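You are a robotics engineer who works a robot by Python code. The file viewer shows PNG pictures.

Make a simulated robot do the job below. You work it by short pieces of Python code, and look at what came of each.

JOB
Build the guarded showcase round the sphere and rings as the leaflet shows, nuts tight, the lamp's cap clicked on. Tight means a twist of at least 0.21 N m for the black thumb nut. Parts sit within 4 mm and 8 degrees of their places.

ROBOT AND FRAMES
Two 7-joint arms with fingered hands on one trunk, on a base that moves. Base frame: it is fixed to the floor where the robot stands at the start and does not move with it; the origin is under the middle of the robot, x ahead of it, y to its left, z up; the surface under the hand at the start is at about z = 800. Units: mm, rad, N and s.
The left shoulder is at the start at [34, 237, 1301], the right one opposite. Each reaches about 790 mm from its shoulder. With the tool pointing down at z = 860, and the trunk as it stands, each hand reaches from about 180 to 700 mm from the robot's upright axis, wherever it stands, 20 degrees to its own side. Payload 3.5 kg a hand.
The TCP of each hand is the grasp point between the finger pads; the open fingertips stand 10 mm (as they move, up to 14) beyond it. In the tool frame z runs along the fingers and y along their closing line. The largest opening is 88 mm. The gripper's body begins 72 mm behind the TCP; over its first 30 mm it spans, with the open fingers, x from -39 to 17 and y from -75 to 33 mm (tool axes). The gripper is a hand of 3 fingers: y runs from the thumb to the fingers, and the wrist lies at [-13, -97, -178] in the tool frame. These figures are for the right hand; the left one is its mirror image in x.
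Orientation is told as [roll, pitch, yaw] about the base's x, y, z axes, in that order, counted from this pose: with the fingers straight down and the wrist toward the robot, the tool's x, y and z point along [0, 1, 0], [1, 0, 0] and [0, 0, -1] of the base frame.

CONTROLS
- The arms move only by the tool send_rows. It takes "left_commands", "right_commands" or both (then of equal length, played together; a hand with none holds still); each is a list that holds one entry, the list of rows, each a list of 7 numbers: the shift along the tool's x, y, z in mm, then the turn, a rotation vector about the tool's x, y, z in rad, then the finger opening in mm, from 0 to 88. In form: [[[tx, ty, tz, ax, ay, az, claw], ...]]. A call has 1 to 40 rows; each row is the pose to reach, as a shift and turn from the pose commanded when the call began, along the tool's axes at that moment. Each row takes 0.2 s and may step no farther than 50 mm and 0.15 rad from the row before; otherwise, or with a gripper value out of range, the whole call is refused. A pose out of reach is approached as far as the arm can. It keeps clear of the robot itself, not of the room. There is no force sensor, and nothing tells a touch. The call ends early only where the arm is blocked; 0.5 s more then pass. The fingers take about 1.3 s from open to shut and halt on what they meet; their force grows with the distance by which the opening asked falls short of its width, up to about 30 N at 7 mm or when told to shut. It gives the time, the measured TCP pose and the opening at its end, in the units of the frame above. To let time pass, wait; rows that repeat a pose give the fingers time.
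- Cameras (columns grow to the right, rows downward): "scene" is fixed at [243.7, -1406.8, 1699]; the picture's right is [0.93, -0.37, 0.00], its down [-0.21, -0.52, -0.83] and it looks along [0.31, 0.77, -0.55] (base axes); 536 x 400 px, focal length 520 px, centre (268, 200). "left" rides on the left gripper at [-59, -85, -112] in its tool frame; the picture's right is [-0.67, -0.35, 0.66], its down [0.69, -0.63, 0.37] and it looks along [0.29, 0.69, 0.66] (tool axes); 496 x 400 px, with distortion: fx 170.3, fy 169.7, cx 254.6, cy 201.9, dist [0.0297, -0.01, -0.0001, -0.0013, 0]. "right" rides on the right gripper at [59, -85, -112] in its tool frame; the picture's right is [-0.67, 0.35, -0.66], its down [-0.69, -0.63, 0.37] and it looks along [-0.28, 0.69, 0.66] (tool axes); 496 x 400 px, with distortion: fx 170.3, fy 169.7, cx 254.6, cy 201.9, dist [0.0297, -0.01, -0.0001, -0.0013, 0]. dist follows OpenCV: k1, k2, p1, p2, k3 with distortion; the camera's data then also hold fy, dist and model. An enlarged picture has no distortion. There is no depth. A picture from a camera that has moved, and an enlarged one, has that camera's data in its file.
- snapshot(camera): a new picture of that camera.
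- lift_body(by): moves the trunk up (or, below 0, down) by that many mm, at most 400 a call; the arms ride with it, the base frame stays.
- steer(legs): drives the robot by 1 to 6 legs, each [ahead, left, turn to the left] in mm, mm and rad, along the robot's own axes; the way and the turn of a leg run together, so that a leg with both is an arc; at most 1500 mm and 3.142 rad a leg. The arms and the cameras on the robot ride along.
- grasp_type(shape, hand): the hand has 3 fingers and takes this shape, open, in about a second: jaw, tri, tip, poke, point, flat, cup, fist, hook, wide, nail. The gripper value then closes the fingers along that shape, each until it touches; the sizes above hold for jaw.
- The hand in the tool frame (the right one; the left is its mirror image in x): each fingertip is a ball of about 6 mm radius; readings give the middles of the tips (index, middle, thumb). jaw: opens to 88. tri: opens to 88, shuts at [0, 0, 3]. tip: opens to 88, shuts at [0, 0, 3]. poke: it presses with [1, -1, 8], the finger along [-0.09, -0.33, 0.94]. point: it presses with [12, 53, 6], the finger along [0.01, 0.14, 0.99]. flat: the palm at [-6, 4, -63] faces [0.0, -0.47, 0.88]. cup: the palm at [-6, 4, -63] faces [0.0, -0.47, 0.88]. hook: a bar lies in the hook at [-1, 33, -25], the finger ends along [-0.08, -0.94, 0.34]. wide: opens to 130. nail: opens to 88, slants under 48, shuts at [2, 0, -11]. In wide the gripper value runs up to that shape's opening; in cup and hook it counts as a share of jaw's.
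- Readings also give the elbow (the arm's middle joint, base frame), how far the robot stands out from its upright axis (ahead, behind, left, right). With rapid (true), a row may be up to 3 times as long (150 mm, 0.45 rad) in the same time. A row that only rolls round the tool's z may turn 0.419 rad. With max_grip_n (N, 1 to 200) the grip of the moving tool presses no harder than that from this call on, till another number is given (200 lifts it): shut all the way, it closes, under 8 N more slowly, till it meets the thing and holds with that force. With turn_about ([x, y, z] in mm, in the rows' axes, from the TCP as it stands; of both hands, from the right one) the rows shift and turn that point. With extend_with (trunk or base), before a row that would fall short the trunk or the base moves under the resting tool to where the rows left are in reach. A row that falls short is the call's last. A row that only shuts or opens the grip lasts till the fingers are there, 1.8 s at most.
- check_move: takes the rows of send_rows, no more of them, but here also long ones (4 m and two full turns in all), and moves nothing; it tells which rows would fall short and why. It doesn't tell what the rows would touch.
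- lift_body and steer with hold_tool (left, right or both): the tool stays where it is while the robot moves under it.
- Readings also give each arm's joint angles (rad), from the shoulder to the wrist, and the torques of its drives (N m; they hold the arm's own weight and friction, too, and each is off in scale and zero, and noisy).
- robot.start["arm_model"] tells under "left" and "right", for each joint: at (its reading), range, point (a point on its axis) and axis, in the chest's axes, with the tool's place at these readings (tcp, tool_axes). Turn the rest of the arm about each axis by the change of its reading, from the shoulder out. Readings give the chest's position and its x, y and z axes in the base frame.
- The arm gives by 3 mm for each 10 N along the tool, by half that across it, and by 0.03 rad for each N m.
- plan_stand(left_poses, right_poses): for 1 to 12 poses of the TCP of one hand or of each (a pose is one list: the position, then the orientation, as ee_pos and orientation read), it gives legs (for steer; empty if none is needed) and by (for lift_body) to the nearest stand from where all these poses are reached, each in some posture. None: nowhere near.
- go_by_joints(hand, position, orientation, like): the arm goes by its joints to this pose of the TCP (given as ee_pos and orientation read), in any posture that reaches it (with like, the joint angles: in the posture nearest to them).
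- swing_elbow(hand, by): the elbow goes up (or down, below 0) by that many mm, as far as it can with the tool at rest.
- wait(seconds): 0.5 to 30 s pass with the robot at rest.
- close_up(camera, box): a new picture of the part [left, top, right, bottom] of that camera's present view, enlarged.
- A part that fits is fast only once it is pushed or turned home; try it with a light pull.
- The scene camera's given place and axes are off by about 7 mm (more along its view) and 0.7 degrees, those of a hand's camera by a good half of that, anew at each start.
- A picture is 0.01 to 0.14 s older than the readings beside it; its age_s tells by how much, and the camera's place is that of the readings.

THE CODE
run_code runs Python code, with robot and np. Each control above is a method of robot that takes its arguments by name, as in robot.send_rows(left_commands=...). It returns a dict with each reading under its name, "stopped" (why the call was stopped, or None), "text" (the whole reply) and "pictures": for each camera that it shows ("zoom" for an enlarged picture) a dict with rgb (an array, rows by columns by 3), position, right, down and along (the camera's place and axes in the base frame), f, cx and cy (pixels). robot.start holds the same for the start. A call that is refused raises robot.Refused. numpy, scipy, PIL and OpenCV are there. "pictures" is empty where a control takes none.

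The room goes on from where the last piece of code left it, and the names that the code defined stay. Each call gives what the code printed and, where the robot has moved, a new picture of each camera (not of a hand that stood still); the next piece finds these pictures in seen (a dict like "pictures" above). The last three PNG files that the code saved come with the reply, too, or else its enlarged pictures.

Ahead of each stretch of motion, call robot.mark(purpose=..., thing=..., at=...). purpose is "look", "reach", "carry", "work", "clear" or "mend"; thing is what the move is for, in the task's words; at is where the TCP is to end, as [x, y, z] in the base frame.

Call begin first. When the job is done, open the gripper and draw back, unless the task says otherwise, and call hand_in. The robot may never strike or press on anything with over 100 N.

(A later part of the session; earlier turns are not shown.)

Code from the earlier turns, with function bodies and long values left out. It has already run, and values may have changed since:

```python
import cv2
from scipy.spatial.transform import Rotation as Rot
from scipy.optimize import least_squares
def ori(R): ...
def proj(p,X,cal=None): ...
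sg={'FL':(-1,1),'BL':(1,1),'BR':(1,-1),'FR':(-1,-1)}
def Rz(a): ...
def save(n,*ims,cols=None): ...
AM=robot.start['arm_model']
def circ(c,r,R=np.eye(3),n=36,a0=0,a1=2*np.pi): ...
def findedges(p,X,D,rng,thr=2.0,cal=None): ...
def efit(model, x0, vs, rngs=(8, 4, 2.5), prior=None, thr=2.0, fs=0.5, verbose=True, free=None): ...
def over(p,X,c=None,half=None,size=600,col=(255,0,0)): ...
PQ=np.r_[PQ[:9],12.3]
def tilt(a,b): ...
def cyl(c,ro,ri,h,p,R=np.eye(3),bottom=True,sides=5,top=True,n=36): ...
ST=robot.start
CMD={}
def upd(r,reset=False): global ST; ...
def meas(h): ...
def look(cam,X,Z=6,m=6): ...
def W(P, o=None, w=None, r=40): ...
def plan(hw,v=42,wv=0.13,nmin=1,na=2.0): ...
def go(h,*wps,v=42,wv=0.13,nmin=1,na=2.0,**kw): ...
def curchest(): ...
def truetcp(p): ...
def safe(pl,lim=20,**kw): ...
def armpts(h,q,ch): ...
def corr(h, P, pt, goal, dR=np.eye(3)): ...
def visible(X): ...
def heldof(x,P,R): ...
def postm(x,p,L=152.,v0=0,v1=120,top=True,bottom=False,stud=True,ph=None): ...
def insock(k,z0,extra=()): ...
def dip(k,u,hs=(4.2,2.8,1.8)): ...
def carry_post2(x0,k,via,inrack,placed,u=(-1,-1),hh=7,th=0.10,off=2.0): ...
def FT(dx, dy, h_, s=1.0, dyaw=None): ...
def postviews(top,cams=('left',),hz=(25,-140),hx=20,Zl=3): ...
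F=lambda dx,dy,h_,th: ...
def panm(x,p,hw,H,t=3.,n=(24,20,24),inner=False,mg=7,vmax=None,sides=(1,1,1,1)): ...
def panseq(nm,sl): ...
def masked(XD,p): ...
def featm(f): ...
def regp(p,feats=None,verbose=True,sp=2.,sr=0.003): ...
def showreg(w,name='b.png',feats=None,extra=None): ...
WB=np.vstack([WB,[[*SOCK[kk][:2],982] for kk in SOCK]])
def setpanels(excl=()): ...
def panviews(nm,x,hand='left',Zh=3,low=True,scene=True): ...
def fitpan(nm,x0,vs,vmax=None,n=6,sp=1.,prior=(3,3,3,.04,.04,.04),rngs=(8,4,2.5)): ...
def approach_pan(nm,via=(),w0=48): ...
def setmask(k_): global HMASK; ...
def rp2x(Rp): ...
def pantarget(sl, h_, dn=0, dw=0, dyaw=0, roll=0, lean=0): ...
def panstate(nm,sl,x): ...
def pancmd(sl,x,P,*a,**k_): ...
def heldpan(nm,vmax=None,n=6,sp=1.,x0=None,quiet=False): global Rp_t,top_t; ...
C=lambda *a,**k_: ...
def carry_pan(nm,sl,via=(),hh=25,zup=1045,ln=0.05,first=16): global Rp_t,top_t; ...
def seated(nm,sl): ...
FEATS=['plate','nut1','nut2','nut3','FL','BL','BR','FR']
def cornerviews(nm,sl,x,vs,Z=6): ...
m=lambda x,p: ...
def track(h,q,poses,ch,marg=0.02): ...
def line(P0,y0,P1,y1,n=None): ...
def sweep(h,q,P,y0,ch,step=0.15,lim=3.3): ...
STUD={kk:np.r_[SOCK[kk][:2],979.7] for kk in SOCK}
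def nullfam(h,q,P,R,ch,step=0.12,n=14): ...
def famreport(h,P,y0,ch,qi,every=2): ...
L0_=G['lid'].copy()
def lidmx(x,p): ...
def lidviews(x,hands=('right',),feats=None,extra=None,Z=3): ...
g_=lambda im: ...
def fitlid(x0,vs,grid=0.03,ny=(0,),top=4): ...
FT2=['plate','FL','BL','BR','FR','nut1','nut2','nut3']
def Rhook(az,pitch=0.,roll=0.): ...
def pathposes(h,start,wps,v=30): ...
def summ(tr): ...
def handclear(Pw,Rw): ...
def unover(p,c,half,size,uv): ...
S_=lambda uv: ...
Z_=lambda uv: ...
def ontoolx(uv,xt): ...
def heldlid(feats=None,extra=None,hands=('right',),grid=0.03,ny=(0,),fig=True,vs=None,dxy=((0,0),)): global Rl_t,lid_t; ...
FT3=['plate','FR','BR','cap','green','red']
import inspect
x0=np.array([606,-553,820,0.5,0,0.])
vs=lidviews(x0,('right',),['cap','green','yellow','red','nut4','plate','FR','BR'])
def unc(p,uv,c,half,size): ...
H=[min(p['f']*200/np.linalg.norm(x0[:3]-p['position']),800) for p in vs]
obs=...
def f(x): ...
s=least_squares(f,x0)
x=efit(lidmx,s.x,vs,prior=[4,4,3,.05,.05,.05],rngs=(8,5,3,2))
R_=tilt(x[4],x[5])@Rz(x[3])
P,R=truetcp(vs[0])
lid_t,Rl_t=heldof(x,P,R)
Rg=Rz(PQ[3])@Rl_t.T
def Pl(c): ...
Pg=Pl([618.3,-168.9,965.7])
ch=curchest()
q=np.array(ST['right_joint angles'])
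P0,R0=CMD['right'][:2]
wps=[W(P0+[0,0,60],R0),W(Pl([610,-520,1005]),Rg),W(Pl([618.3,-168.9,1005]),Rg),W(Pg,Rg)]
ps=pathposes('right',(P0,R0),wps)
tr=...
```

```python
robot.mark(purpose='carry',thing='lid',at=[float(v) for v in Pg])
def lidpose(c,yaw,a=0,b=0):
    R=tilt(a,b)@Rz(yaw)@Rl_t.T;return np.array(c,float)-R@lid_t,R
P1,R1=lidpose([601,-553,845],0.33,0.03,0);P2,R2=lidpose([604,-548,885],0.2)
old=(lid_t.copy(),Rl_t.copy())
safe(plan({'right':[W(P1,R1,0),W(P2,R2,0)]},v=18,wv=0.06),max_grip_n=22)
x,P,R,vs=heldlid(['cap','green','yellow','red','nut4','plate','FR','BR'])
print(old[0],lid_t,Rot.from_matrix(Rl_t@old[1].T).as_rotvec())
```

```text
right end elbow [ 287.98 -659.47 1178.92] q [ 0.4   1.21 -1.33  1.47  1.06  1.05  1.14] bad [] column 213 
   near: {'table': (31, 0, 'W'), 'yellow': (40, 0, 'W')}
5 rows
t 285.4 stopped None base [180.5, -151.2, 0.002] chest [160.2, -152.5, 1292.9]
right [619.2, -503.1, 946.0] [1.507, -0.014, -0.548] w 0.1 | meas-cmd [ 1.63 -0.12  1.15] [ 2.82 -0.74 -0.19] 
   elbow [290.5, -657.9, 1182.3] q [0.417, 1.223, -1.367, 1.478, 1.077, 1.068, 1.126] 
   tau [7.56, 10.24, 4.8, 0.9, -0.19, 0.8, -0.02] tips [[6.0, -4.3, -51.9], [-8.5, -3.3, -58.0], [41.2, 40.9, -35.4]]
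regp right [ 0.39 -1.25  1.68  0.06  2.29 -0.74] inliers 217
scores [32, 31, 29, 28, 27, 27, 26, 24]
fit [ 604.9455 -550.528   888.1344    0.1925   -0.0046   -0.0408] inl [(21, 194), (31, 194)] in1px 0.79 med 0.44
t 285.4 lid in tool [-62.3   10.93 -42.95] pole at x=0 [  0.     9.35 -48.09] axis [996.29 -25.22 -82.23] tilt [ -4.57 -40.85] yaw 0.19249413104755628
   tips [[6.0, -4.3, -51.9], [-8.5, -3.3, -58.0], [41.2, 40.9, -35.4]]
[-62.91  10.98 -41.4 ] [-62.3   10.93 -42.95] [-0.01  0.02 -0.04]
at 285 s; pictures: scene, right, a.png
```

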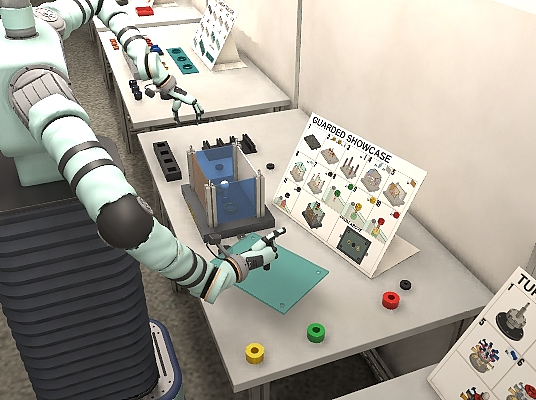

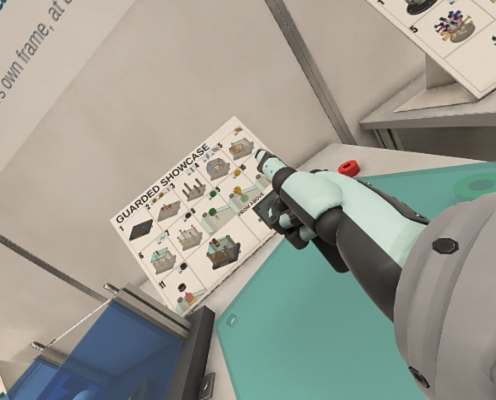

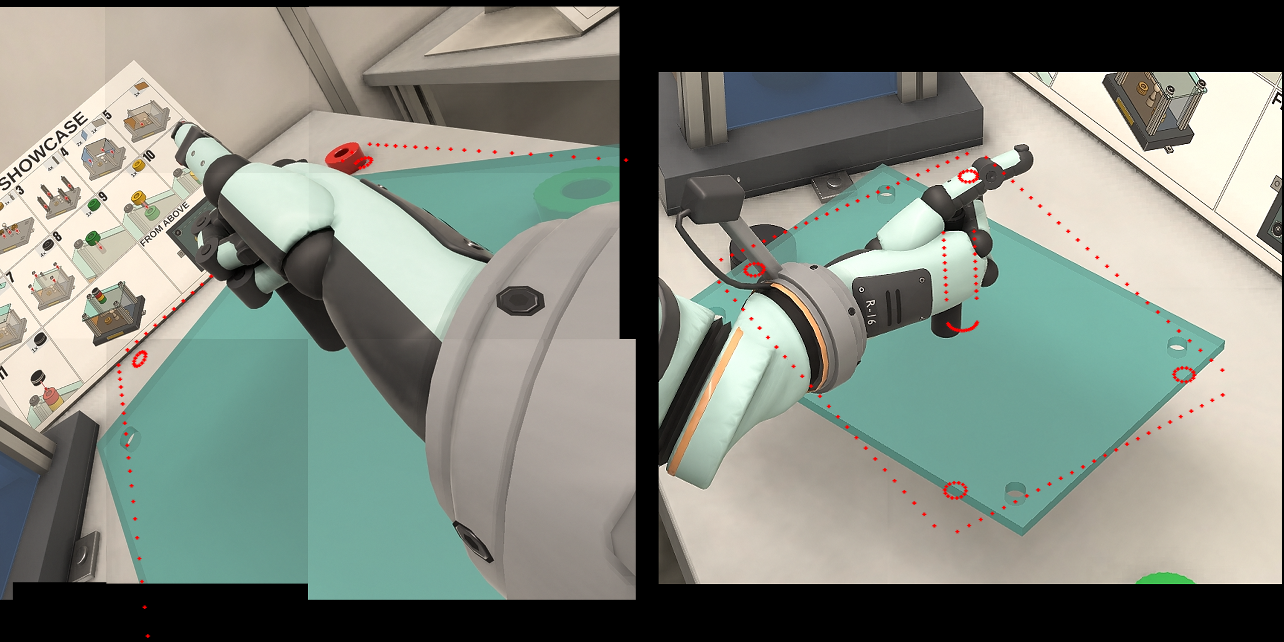

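```python
def holefit(x0,vs,obs,c,H,size):
    def f(x):
        R_=tilt(x[4],x[5])@Rz(x[3]);r=[]
        for k,h,uv in obs:
            r+=list(proj(vs[k],x[:3]+R_@[h[0],h[1],-2])-unc(vs[k],uv,c,H[k],size))
        return np.array(r)
    s=least_squares(f,x0);print(s.x,s.fun);return efit(lidmx,s.x,vs,prior=[4,4,3,.05,.05,.05],rngs=(8,5,3,2))
H=[min(p['f']*170/np.linalg.norm(x[:3]-p['position']),560) for p in vs]
obs=[(1,(70,100),(885-642,194)),(1,(70,-100),(1177-642,347)),(1,(-70,-100),(1015-642,492)),(0,(70,100),(130,438))]
c=x[:3].copy();x=holefit(np.r_[c,0.5,0,0],vs,obs,c,H,640)
P,R=truetcp(vs[0]);lid_t,Rl_t=heldof(x,P,R);print(P,lid_t,Rl_t,Rot.from_matrix(Rl_t@old[1].T).as_rotvec());xl=x
save('b.png',*[over(p,visible(lidmx(x,p)[0]),c=c,half=h,size=900) for p,h in zip(vs,H)])
print(ST['text'])
```

```text
[ 594.47 -552.6   887.79    0.51   -0.      0.03] [ 0.18 -1.06 -0.42 -0.05  0.17  0.01  0.86  0.21]
fit [ 595.0503 -551.545   887.0337    0.508     0.0001    0.0249] inl [(48, 194), (152, 194)] in1px 0.86 med 0.16
[ 619.48 -504.44  947.39] [-63.7   3.  -48.9] [[ 0.03  0.05  1.  ]
 [ 0.49 -0.87  0.03]
 [ 0.87  0.49 -0.05]] [ 0.31 -0.01 -0.  ]
t: 285.4
left_ee_pos: [577.8, 70.7, 990.5]
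left_orientation: [0.0, -0.001, -0.302]
left_width: 42.8
left_shape: jaw
left_fingertips: [[-5.1, 27.3, 4.2], [9.0, 27.9, 3.3], [-0.2, -28.9, 1.9]]
left_joint angles: [1.255, 1.339, -1.724, 2.257, 0.733, -0.934, 1.67]
left_joint torques: [11.99, 4.68, 6.2, 0.68, -0.26, 0.09, 0.16]
left_elbow: [384.9, 335.0, 1316.9]
right_ee_pos: [619.2, -503.1, 946.0]
right_orientation: [1.507, -0.014, -0.548]
right_width: 0.1
right_shape: hook
right_fingertips: [[6.0, -4.3, -51.9], [-8.5, -3.3, -58.0], [41.2, 40.9, -35.4]]
right_joint angles: [0.417, 1.223, -1.367, 1.478, 1.077, 1.068, 1.126]
right_joint torques: [7.56, 10.24, 4.8, 0.9, -0.19, 0.8, -0.02]
right_elbow: [290.5, -657.9, 1182.3]
right joints allow a turn about the tool's z of: [1.222, -1.222]
trunk travel left (down, up): [-367.0, 88.0]
robot x, y, heading: [180.5, -151.2, 0.002]
stands out: [463.0, 264.0, 561.0, 569.0]
chest position: [160.2, -152.5, 1292.9]
chest axes: [[0.9997, -0.0014, -0.0234], [0.0014, 1.0, 0.0007], [0.0234, -0.0007, 0.9997]]
at 285 s; pictures: b.png
```

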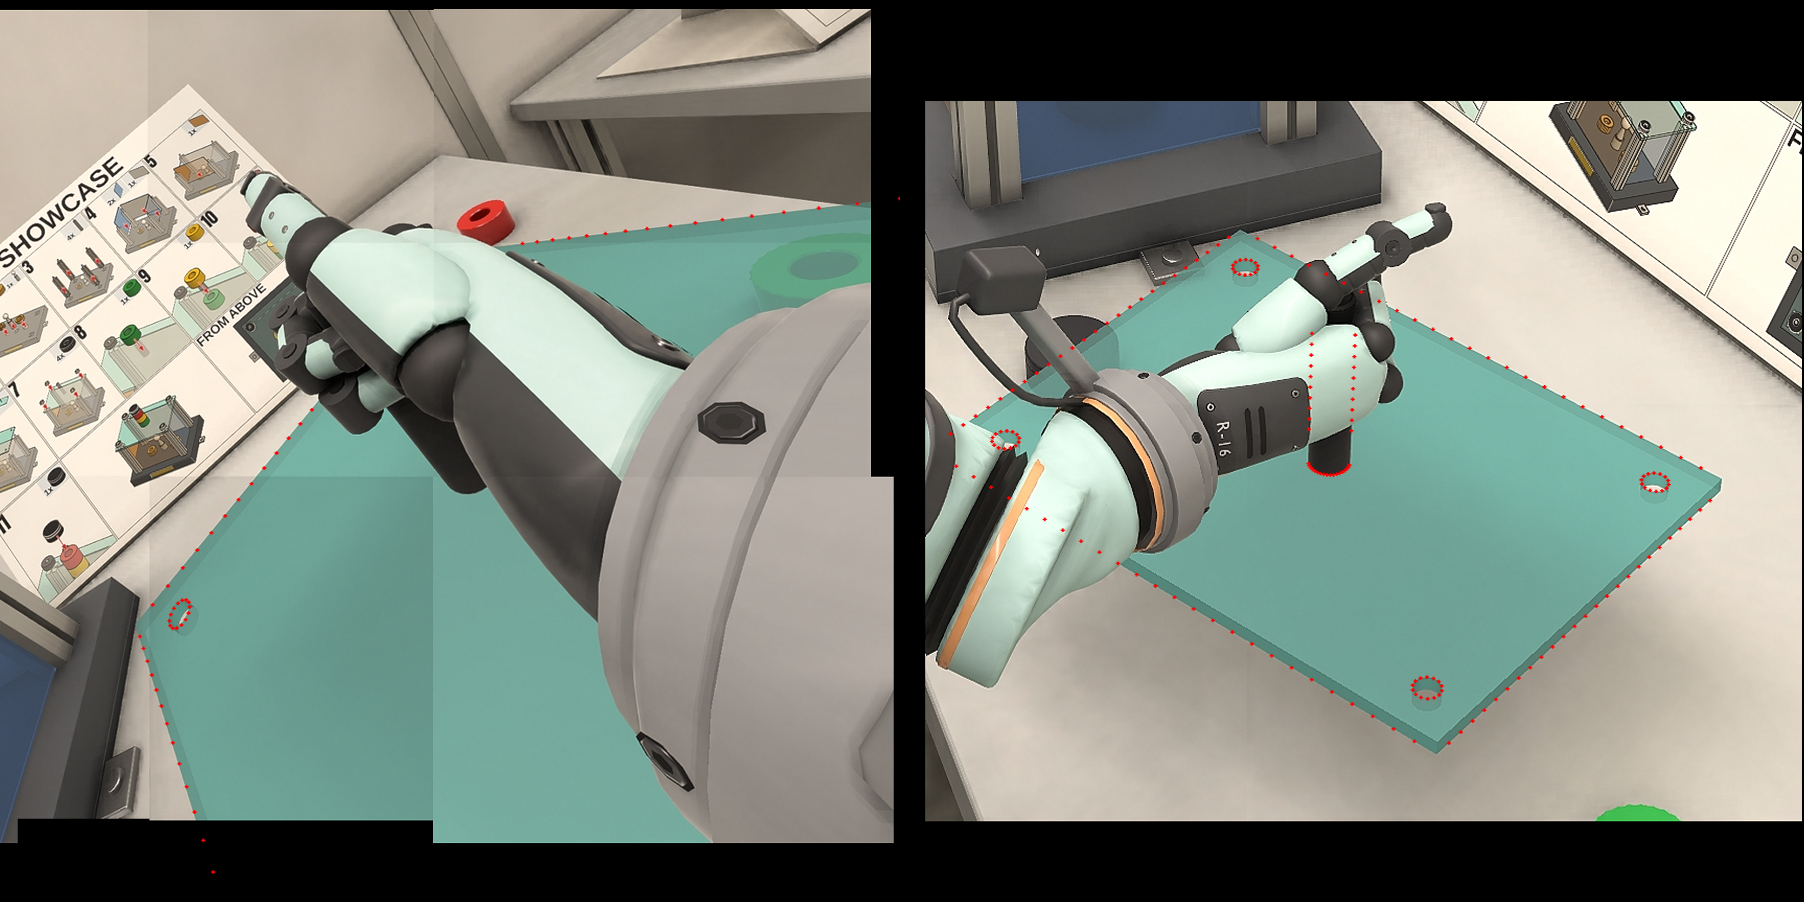

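```python
r=robot.wait(seconds=1.0);upd(r);print(ST['right_fingertips'],ST['right_joint torques'])
old=(lid_t.copy(),Rl_t.copy())
x,P,R,vs=heldlid(['cap','green','yellow','red','nut4','plate','FR','BR'],ny=(0,0.06,0.12,0.2),grid=0.02)
print(old[0],lid_t,Rot.from_matrix(Rl_t@old[1].T).as_rotvec())
```

```text
[[5.7, -4.6, -52.9], [-8.5, -3.3, -58.0], [41.5, 40.0, -35.3]] [8.13, 10.73, 4.77, 1.16, -0.17, 0.77, -0.04]
regp right [ 0.31 -0.69  2.5  -1.4   0.55 -0.52] inliers 224
scores [184, 184, 183, 183, 182, 181, 181, 181]
fit [ 595.5332 -551.6319  887.484     0.5251    0.0019    0.0145] inl [(46, 194), (153, 194)] in1px 0.95 med 0.19
t 286.4 lid in tool [-64.16   3.58 -48.85] pole at x=0 [  0.     5.36 -52.79] axis [997.74  27.66 -61.3 ] tilt [ 1.94 14.52] yaw 0.5250562334562723
   tips [[5.7, -4.6, -52.9], [-8.5, -3.3, -58.0], [41.5, 40.0, -35.3]]
[-63.7   3.  -48.9] [-64.16   3.58 -48.85] [ 0.02  0.01 -0.01]
at 286 s; pictures: scene, a.png
```

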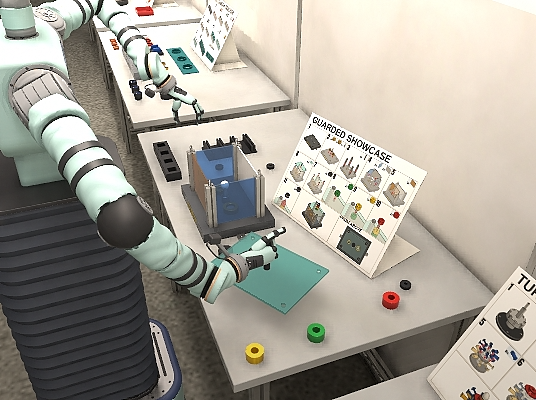

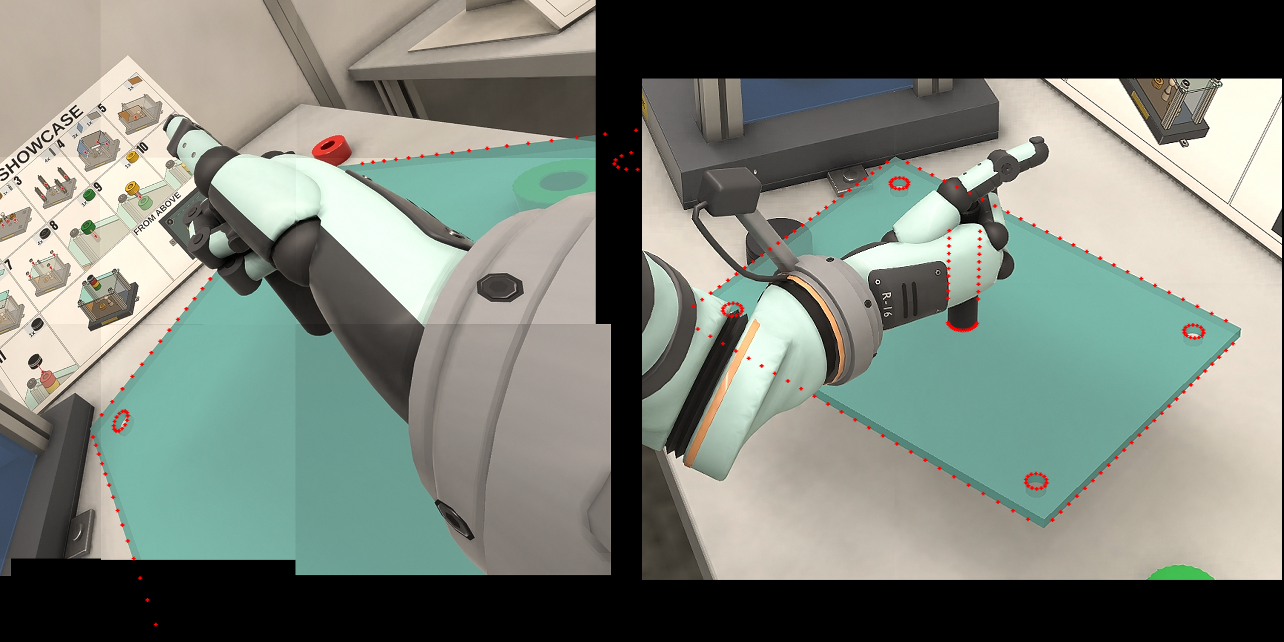

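```python
Pg,Rg=lidpose([618.3,-168.9,965.7],PQ[3]);print(Pg,ori(Rg),'wrist',Pg+Rg@[-13,-97,-178])
ch=curchest();q=np.array(ST['right_joint angles'])
P0,R0=CMD['right'][:2]
def route():
    return [W(*lidpose([597,-548,960],0.35)),W(*lidpose([605,-480,1008],0.15)),W(*lidpose([618.3,-168.9,1008],PQ[3])),W(Pg,Rg)]
ps=pathposes('right',(P0,R0),route())
seen_=set()
for qq in nullfam('right',q,P0,R0,ch,step=0.08)[:18]:
    k=tuple(qq.round(1))
    if k in seen_: continue
    seen_.add(k)
    tr=track('right',qq,ps,ch);print(armpts('right',qq,ch)[2].round(),qq,summ(tr),'\n      ->',tr[-1][6].round(),tr[-1][0])
```

```text
[ 662.69 -140.03 1026.62] [ 1.51 -0.03 -1.09] wrist [ 459.66 -135.88 1021.88]
[ 415. -604. 1229.] [ 1.09  1.01 -2.51  1.45  1.38  1.78  0.91] ok 1 lim 0.05 obs 23 col 85 chest 141 jump 0.14 
      -> [ 493. -371. 1184.] [ 1.24  0.22 -1.89  1.6   2.01  2.45 -0.4 ]
[ 403. -614. 1227.] [ 1.05  1.06 -2.42  1.45  1.35  1.7   0.92] ok 1 lim 0.15 obs 23 col 85 chest 141 jump 0.15 
      -> [ 487. -380. 1171.] [ 1.19  0.24 -1.83  1.6   1.95  2.42 -0.44]
[ 389. -623. 1225.] [ 0.99  1.1  -2.3   1.46  1.32  1.62  0.94] ok 1 lim 0.26 obs 23 col 85 chest 141 jump 0.16 
      -> [ 480. -389. 1156.] [ 1.12  0.26 -1.77  1.6   1.9   2.38 -0.49]
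[ 376. -632. 1221.] [ 0.93  1.14 -2.19  1.46  1.29  1.54  0.96] ok 1 lim 0.37 obs 23 col 85 chest 141 jump 0.17 
      -> [ 471. -397. 1142.] [ 1.06  0.27 -1.7   1.6   1.85  2.33 -0.52]
[ 363. -639. 1217.] [ 0.86  1.17 -2.07  1.46  1.27  1.46  0.98] ok 1 lim 0.37 obs 23 col 85 chest 141 jump 0.18 
      -> [ 460. -404. 1127.] [ 0.99  0.27 -1.63  1.6   1.8   2.27 -0.55]
[ 351. -645. 1212.] [ 0.79  1.19 -1.96  1.46  1.24  1.39  1.  ] ok 1 lim 0.37 obs 23 col 85 chest 141 jump 0.19 
      -> [ 449. -409. 1112.] [ 0.92  0.27 -1.56  1.6   1.77  2.21 -0.57]
[ 339. -649. 1207.] [ 0.72  1.21 -1.84  1.47  1.21  1.32  1.02] ok 1 lim 0.37 obs 23 col 81 chest 140 jump 0.20 
      -> [ 436. -412. 1097.] [ 0.86  0.27 -1.49  1.6   1.73  2.14 -0.59]
[ 326. -653. 1201.] [ 0.65  1.22 -1.72  1.47  1.18  1.26  1.05] ok 1 lim 0.37 obs 23 col 70 chest 136 jump 0.21 
      -> [ 422. -414. 1083.] [ 0.79  0.26 -1.41  1.6   1.7   2.06 -0.61]
[ 315. -656. 1195.] [ 0.57  1.23 -1.6   1.47  1.15  1.19  1.07] ok 1 lim 0.37 obs 23 col 58 chest 129 jump 0.22 
      -> [ 408. -415. 1070.] [ 0.72  0.25 -1.34  1.6   1.68  1.98 -0.62]
[ 303. -658. 1189.] [ 0.49  1.22 -1.49  1.47  1.11  1.13  1.1 ] ok 1 lim 0.37 obs 23 col 46 chest 121 jump 0.23 
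      -> [ 392. -413. 1057.] [ 0.65  0.23 -1.27  1.6   1.65  1.9  -0.63]
[ 290. -660. 1184.] [ 0.42  1.23 -1.37  1.48  1.08  1.06  1.13] ok 1 lim 0.38 obs 23 col 34 chest 114 jump 0.24 
      -> [ 376. -410. 1045.] [ 0.59  0.21 -1.2   1.6   1.62  1.81 -0.63]
[ 280. -659. 1174.] [ 0.35  1.2  -1.25  1.47  1.03  1.01  1.17] ok 1 lim 0.38 obs 23 col 22 chest 105 jump 0.26 
      -> [ 359. -405. 1035.] [ 0.52  0.18 -1.13  1.6   1.6   1.72 -0.64]
[ 269. -658. 1166.] [ 0.28  1.19 -1.14  1.46  0.98  0.95  1.21] ok 1 lim 0.38 obs 23 col 8 chest 97 jump 0.28 
      -> [ 342. -398. 1025.] [ 0.46  0.14 -1.06  1.59  1.57  1.63 -0.64]
[ 258. -656. 1158.] [ 0.22  1.16 -1.03  1.46  0.92  0.89  1.25] ok 1 lim 0.39 obs 23 col -5 chest 88 jump 0.31 
      -> [ 324. -389. 1017.] [ 0.39  0.1  -0.99  1.59  1.55  1.54 -0.64]
at 286 s; pictures: none, as the robot has not moved
```

```python
robot.mark(purpose='carry',thing='lid',at=[float(v) for v in Pg])
wps=[W(*lidpose([597,-548,960],0.38),0),W(*lidpose([605,-480,1012],0.18),0,60),W(*lidpose([618.3,-230,1010],PQ[3]),0,60),W(*lidpose([618.3,-168.9,1004],PQ[3]),0)]
pl=plan({'right':wps},v=30,wv=0.07,na=3)
safe(pl,max_grip_n=22)
```

```text
right end elbow [ 383.59 -412.77 1050.64] q [ 0.61  0.22 -1.16  1.71  1.64  1.86 -0.77] bad [] column 41 
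   near: {'postFR': (48, 12, 'W')}
18 rows
t 291.0 stopped None base [180.5, -151.2, 0.002] chest [160.6, -149.9, 1292.5]
right [662.6, -140.9, 1065.1] [1.512, -0.026, -1.093] w 0.1 | meas-cmd [-0.09 -0.87  0.18] [ 2.65 -1.52  0.85] 
   elbow [385.8, -414.2, 1050.7] q [0.618, 0.229, -1.175, 1.73, 1.628, 1.888, -0.777] 
   tau [10.71, -1.26, 4.28, 4.82, -1.02, -0.77, -0.02] tips [[5.7, -4.6, -52.9], [-8.5, -3.3, -58.0], [41.5, 40.0, -35.3]]
at 291 s; pictures: scene, right
```

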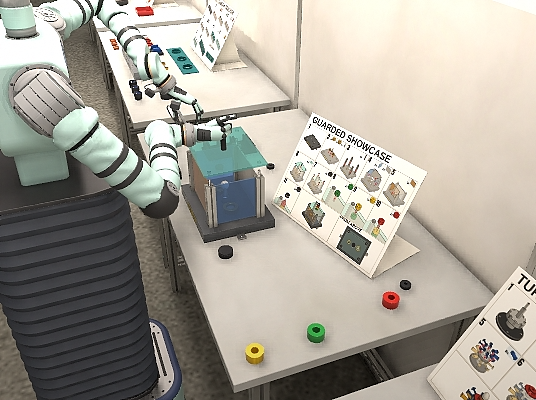

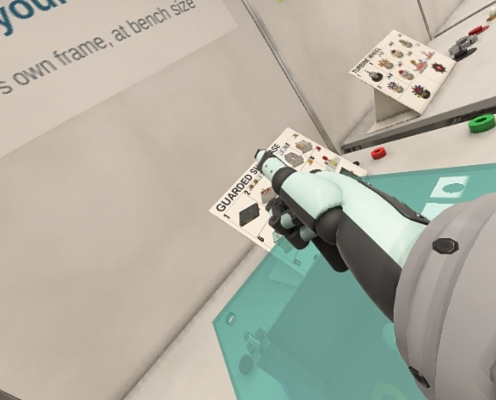

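```python
print(FEATS,FT2,FT3)
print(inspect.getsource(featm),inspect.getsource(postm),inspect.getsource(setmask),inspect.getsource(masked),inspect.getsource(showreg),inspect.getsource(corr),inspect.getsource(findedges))
P,R=meas('right');x0=np.array([*(P+R@lid_t),*rp2x(R@Rl_t)]);print(x0)
bb=np.array([[618+a*110,-169+b*140,c_] for a in(-1,1) for b in(-1,1) for c_ in(800,1020)])
setmask('open');vl=look('left',np.vstack([bb,WB]),Z=4)
vsx=look('scene',np.vstack([bb,[618,-169,1100]]))
vr=look('right',bb,Z=3)
save('a.png',cv2.resize(vl['rgb'],None,fx=min(1,1900/vl['rgb'].shape[1]),fy=min(1,1900/vl['rgb'].shape[1])))
save('b.png',over(vsx,visible(lidmx(x0,vsx)[0]),c=x0[:3]-[0,0,20],half=330,size=950),over(vr,visible(lidmx(x0,vr)[0]),c=x0[:3],half=750,size=950))
```

```text
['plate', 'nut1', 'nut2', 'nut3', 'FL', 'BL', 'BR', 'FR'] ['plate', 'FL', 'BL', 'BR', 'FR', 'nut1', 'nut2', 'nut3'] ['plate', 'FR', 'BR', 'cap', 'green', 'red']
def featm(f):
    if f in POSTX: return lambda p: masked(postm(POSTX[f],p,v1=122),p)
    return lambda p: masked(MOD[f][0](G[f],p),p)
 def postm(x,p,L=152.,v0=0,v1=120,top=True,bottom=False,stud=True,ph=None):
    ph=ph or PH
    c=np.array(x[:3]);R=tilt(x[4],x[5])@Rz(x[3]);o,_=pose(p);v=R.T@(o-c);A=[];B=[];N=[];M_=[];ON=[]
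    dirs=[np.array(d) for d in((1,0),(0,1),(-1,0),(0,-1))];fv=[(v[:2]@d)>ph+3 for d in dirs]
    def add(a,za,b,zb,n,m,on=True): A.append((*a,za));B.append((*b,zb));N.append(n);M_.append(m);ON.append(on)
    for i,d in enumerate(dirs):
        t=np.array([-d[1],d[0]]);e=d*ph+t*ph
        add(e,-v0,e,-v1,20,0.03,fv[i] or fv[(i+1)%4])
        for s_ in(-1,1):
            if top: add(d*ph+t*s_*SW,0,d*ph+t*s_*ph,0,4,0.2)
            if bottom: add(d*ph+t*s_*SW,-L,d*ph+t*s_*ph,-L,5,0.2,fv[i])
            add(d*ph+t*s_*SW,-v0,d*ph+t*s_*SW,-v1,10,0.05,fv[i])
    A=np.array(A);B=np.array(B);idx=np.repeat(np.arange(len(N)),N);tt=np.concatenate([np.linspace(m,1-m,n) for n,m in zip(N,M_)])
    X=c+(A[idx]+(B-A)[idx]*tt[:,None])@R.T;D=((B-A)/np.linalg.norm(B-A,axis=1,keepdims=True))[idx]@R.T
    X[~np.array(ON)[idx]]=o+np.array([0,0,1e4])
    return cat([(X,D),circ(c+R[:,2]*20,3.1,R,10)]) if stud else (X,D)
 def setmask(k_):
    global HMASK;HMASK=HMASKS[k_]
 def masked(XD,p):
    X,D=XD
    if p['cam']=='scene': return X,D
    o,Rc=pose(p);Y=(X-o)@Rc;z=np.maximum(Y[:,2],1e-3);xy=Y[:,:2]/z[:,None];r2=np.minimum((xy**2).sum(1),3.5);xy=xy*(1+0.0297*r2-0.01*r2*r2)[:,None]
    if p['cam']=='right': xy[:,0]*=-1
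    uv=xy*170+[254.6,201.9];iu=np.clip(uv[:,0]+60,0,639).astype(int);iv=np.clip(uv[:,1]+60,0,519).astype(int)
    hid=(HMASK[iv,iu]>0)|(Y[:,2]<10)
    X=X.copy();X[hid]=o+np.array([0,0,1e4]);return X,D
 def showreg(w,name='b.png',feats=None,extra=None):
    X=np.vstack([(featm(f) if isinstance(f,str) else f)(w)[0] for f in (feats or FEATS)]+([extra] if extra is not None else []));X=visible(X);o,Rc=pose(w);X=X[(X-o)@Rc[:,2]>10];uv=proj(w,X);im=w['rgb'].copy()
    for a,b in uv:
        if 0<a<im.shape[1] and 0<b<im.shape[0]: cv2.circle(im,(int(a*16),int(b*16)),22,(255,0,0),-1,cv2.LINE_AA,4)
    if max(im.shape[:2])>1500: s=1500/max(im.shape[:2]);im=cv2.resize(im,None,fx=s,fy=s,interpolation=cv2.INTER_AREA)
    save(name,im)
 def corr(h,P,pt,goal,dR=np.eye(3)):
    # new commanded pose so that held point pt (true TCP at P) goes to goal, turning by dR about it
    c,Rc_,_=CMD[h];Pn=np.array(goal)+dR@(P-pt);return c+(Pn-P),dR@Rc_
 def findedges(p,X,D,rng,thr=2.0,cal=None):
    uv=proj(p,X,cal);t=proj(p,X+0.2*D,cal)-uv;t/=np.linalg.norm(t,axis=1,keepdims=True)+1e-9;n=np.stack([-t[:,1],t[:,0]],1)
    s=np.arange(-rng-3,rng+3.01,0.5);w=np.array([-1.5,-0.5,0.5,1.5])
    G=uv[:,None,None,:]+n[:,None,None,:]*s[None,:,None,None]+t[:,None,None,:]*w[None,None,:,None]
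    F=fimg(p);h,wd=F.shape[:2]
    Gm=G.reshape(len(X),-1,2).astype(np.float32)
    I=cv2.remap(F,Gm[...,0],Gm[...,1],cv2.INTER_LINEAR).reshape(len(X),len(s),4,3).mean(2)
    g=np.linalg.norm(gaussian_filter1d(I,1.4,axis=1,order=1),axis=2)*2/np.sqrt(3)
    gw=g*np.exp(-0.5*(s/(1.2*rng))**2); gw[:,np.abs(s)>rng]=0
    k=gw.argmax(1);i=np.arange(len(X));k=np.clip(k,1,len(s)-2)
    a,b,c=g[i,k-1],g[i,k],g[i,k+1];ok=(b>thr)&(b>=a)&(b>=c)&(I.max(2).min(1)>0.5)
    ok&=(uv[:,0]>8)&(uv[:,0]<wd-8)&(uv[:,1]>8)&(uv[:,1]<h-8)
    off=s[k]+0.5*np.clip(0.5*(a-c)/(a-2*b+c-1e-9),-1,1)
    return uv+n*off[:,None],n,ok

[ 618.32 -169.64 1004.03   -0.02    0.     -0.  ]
at 291 s; pictures: a.png, b.png
```

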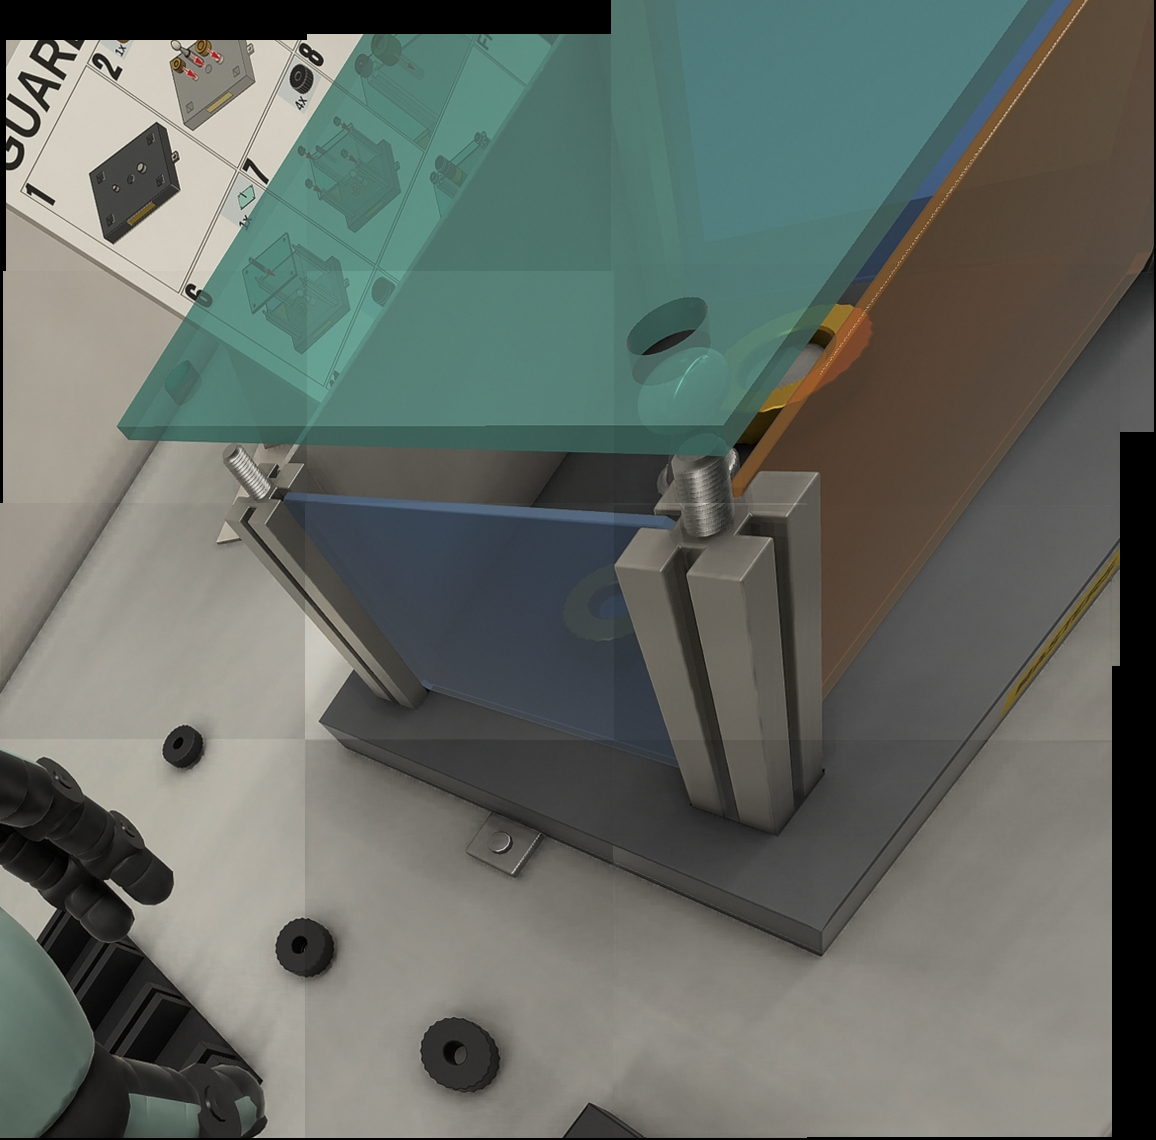

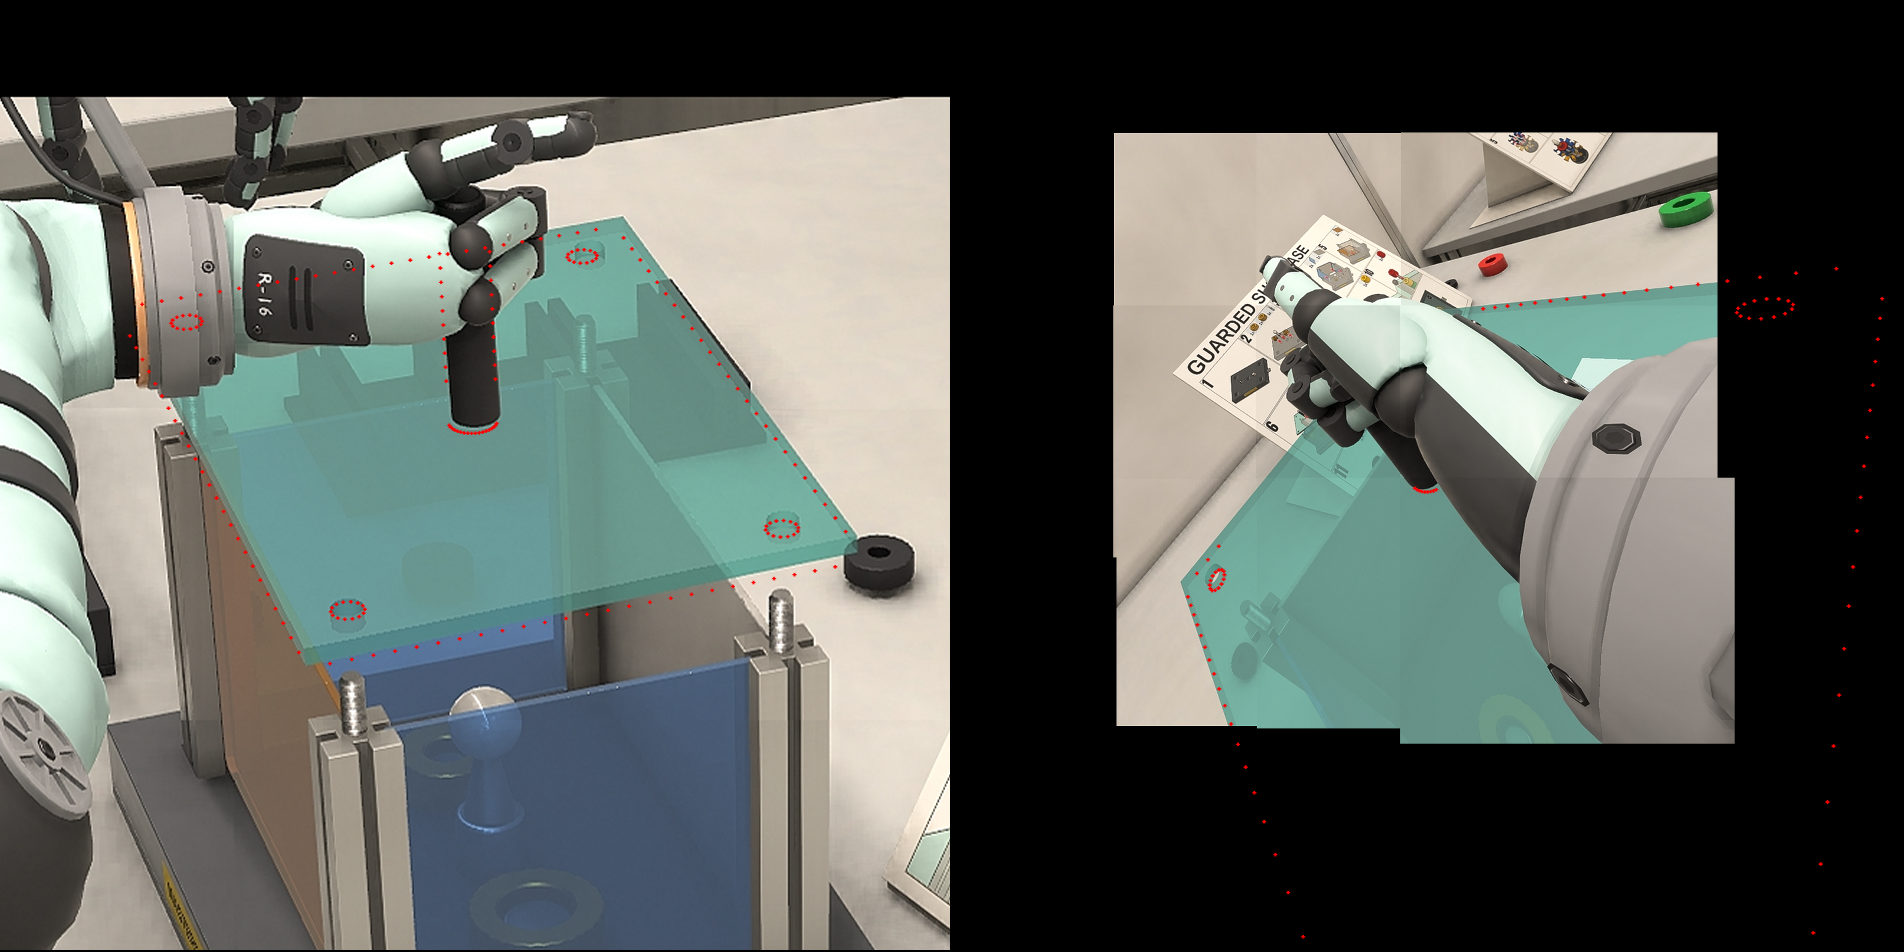

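```python
setmask('open');regp(vl,['plate','FL','BL','nut1','nut2','nut3']);DPL=vl['dp'].copy()
def studm(k): return lambda p: cyl(np.r_[STUD[k][:2],979.7],3.9,2,19,p,np.eye(3),top=False,sides=10)
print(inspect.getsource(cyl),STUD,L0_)
x=fitlid(x0,[vl,vsx],grid=0.02,ny=(0,0.02))
def holes(x): 
    R_=tilt(x[4],x[5])@Rz(x[3]);return {k:(x[:3]+R_@[a*70,b*100,-6]-np.r_[STUD[k][:2],979.7]).round(1) for k,(a,b) in sg.items()}
print(holes(x))
def lidfig(x,vl,vsx):
    ex=np.vstack([circ(np.r_[STUD[k][:2],979.7],3.1,np.eye(3),10)[0] for k in STUD]+[circ(np.r_[STUD[k][:2],959.7],4,np.eye(3),10)[0] for k in STUD])
    save('b.png',over(vl,np.vstack([visible(lidmx(x,vl)[0]),ex]),c=[600,-70,985],half=400,size=950),over(vsx,np.vstack([visible(lidmx(x,vsx)[0]),ex]),c=x[:3]-[0,0,10],half=270,size=950))
lidfig(x,vl,vsx)
```

```text
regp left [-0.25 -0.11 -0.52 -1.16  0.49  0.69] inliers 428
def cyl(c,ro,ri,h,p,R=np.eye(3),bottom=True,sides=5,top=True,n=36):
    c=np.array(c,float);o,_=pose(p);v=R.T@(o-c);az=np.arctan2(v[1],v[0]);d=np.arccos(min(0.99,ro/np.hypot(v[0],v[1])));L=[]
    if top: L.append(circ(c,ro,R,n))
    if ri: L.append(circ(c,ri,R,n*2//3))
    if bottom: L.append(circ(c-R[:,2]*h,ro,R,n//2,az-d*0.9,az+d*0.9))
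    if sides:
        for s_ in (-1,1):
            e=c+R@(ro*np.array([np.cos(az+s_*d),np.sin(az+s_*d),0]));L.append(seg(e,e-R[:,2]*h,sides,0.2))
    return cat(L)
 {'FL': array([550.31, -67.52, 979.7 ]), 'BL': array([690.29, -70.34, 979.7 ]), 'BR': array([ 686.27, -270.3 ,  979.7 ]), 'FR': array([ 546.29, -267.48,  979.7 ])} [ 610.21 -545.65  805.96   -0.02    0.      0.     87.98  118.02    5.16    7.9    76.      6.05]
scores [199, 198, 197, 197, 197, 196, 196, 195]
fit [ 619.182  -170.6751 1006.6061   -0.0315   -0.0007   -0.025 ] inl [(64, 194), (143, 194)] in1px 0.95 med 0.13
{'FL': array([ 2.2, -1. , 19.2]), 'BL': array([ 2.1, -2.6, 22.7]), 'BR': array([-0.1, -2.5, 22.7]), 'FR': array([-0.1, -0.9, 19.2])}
at 291 s; pictures: b.png
```

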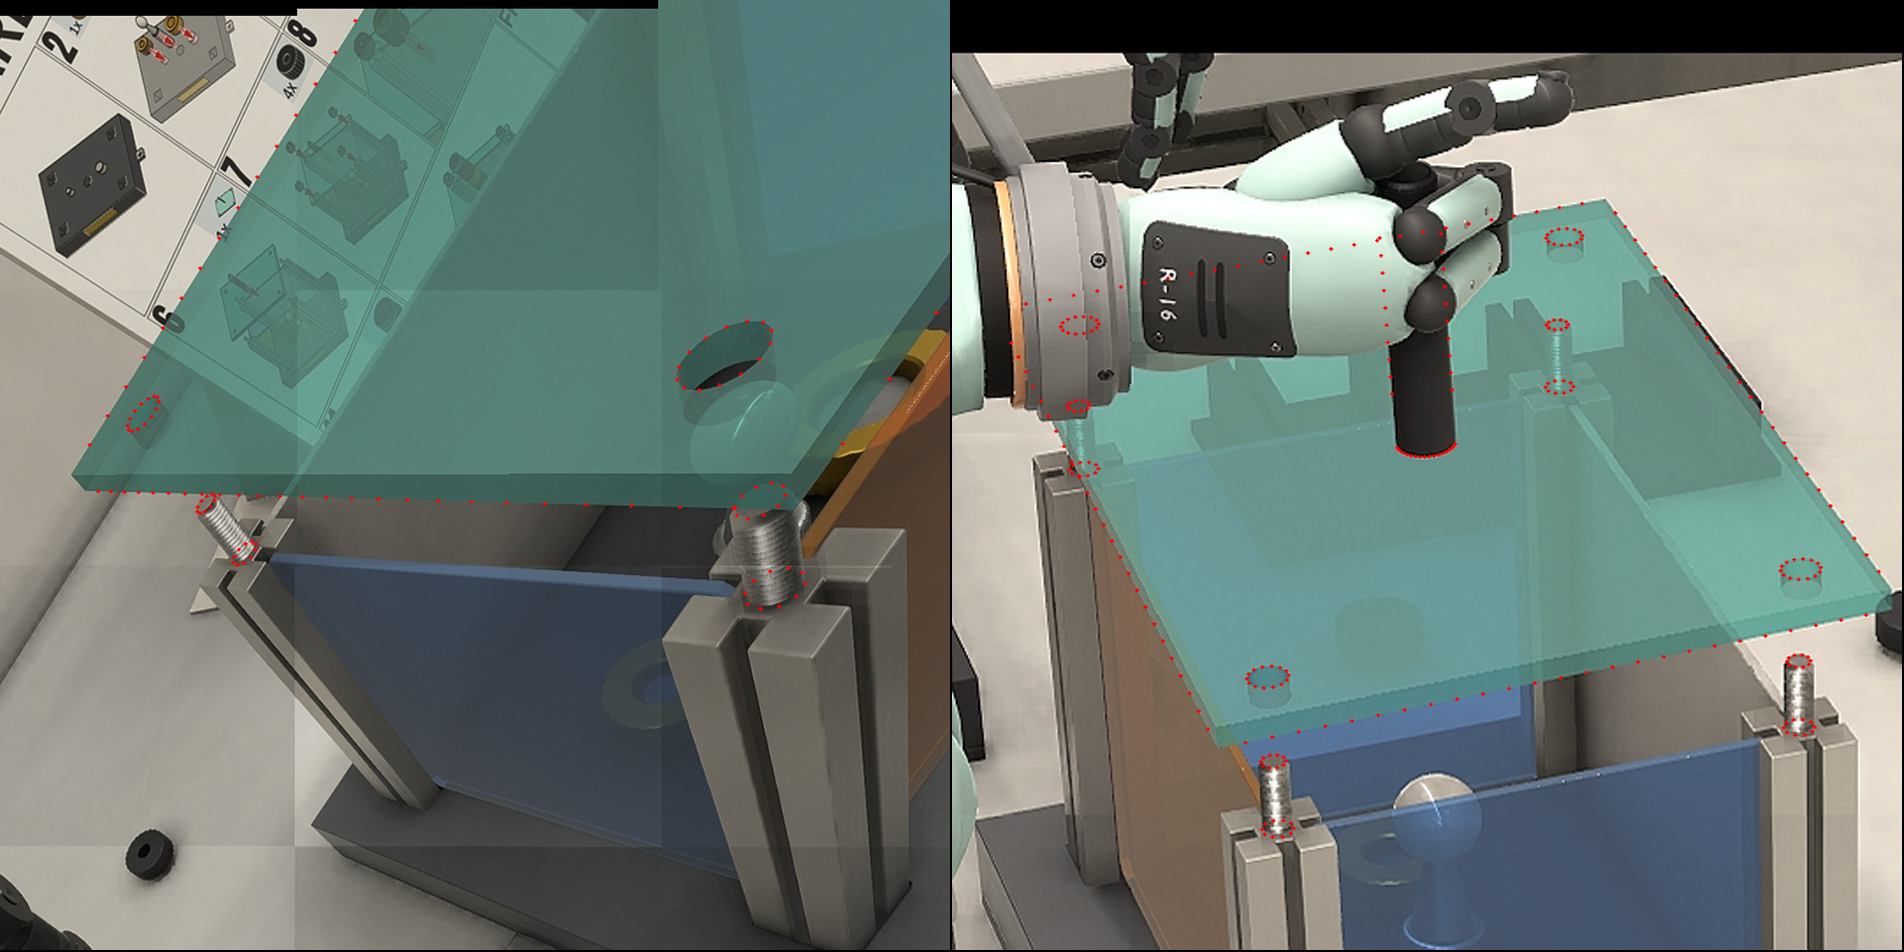

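```python
def lidcorr(x,z):
    P,R=meas('right');dR=Rz(PQ[3])@(tilt(x[4],x[5])@Rz(x[3])).T
    return corr('right',P,x[:3],[618.3,-168.9,z],dR)
def lidmeas(x0):
    setmask('open');vl=look('left',np.vstack([bb,WB]),Z=4);regp(vl,['plate','FL','BL','nut1','nut2','nut3'])
    vsx=look('scene',np.vstack([bb,[618,-169,1100]]))
    x=fitlid(np.array(x0,float),[vl,vsx],grid=0.012);print(holes(x));lidfig(x,vl,vsx);return x,vl,vsx
Pn,Rn=lidcorr(x,988.7)
go('right',W(Pn,Rn,0),v=8,wv=0.02,max_grip_n=22)
x,vl,vsx=lidmeas([618.3,-168.9,988.7,PQ[3],0,0])
```

```text
4 rows
t 292.1 stopped None base [180.5, -151.2, 0.002] chest [160.7, -150.0, 1292.5]
right [662.1, -138.9, 1047.7] [1.485, -0.017, -1.082] w 0.1 | meas-cmd [-0.82 -1.11  1.76] [-2.52  1.54 -0.16] 
   elbow [383.3, -417.3, 1052.3] q [0.613, 0.227, -1.19, 1.695, 1.658, 1.864, -0.738] 
   tau [10.33, -2.26, 4.2, 4.78, -1.07, -0.72, -0.04] tips [[5.7, -4.6, -52.9], [-8.5, -3.3, -58.0], [41.5, 40.0, -35.3]]
regp left [-0.19 -0.22 -0.54 -1.    0.36  0.71] inliers 428
scores [218, 217, 216, 216, 216, 215, 214, 214]
fit [ 618.7682 -169.3733  989.8734   -0.0226   -0.0006   -0.0002] inl [(87, 194), (144, 194)] in1px 0.94 med 0.22
{'FL': array([ 0.7, -0.3,  4.1]), 'BL': array([ 0.7, -0.6,  4.1]), 'BR': array([ 0.2, -0.6,  4.2]), 'FR': array([ 0.2, -0.3,  4.2])}
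at 292 s; pictures: scene, right, b.png
```

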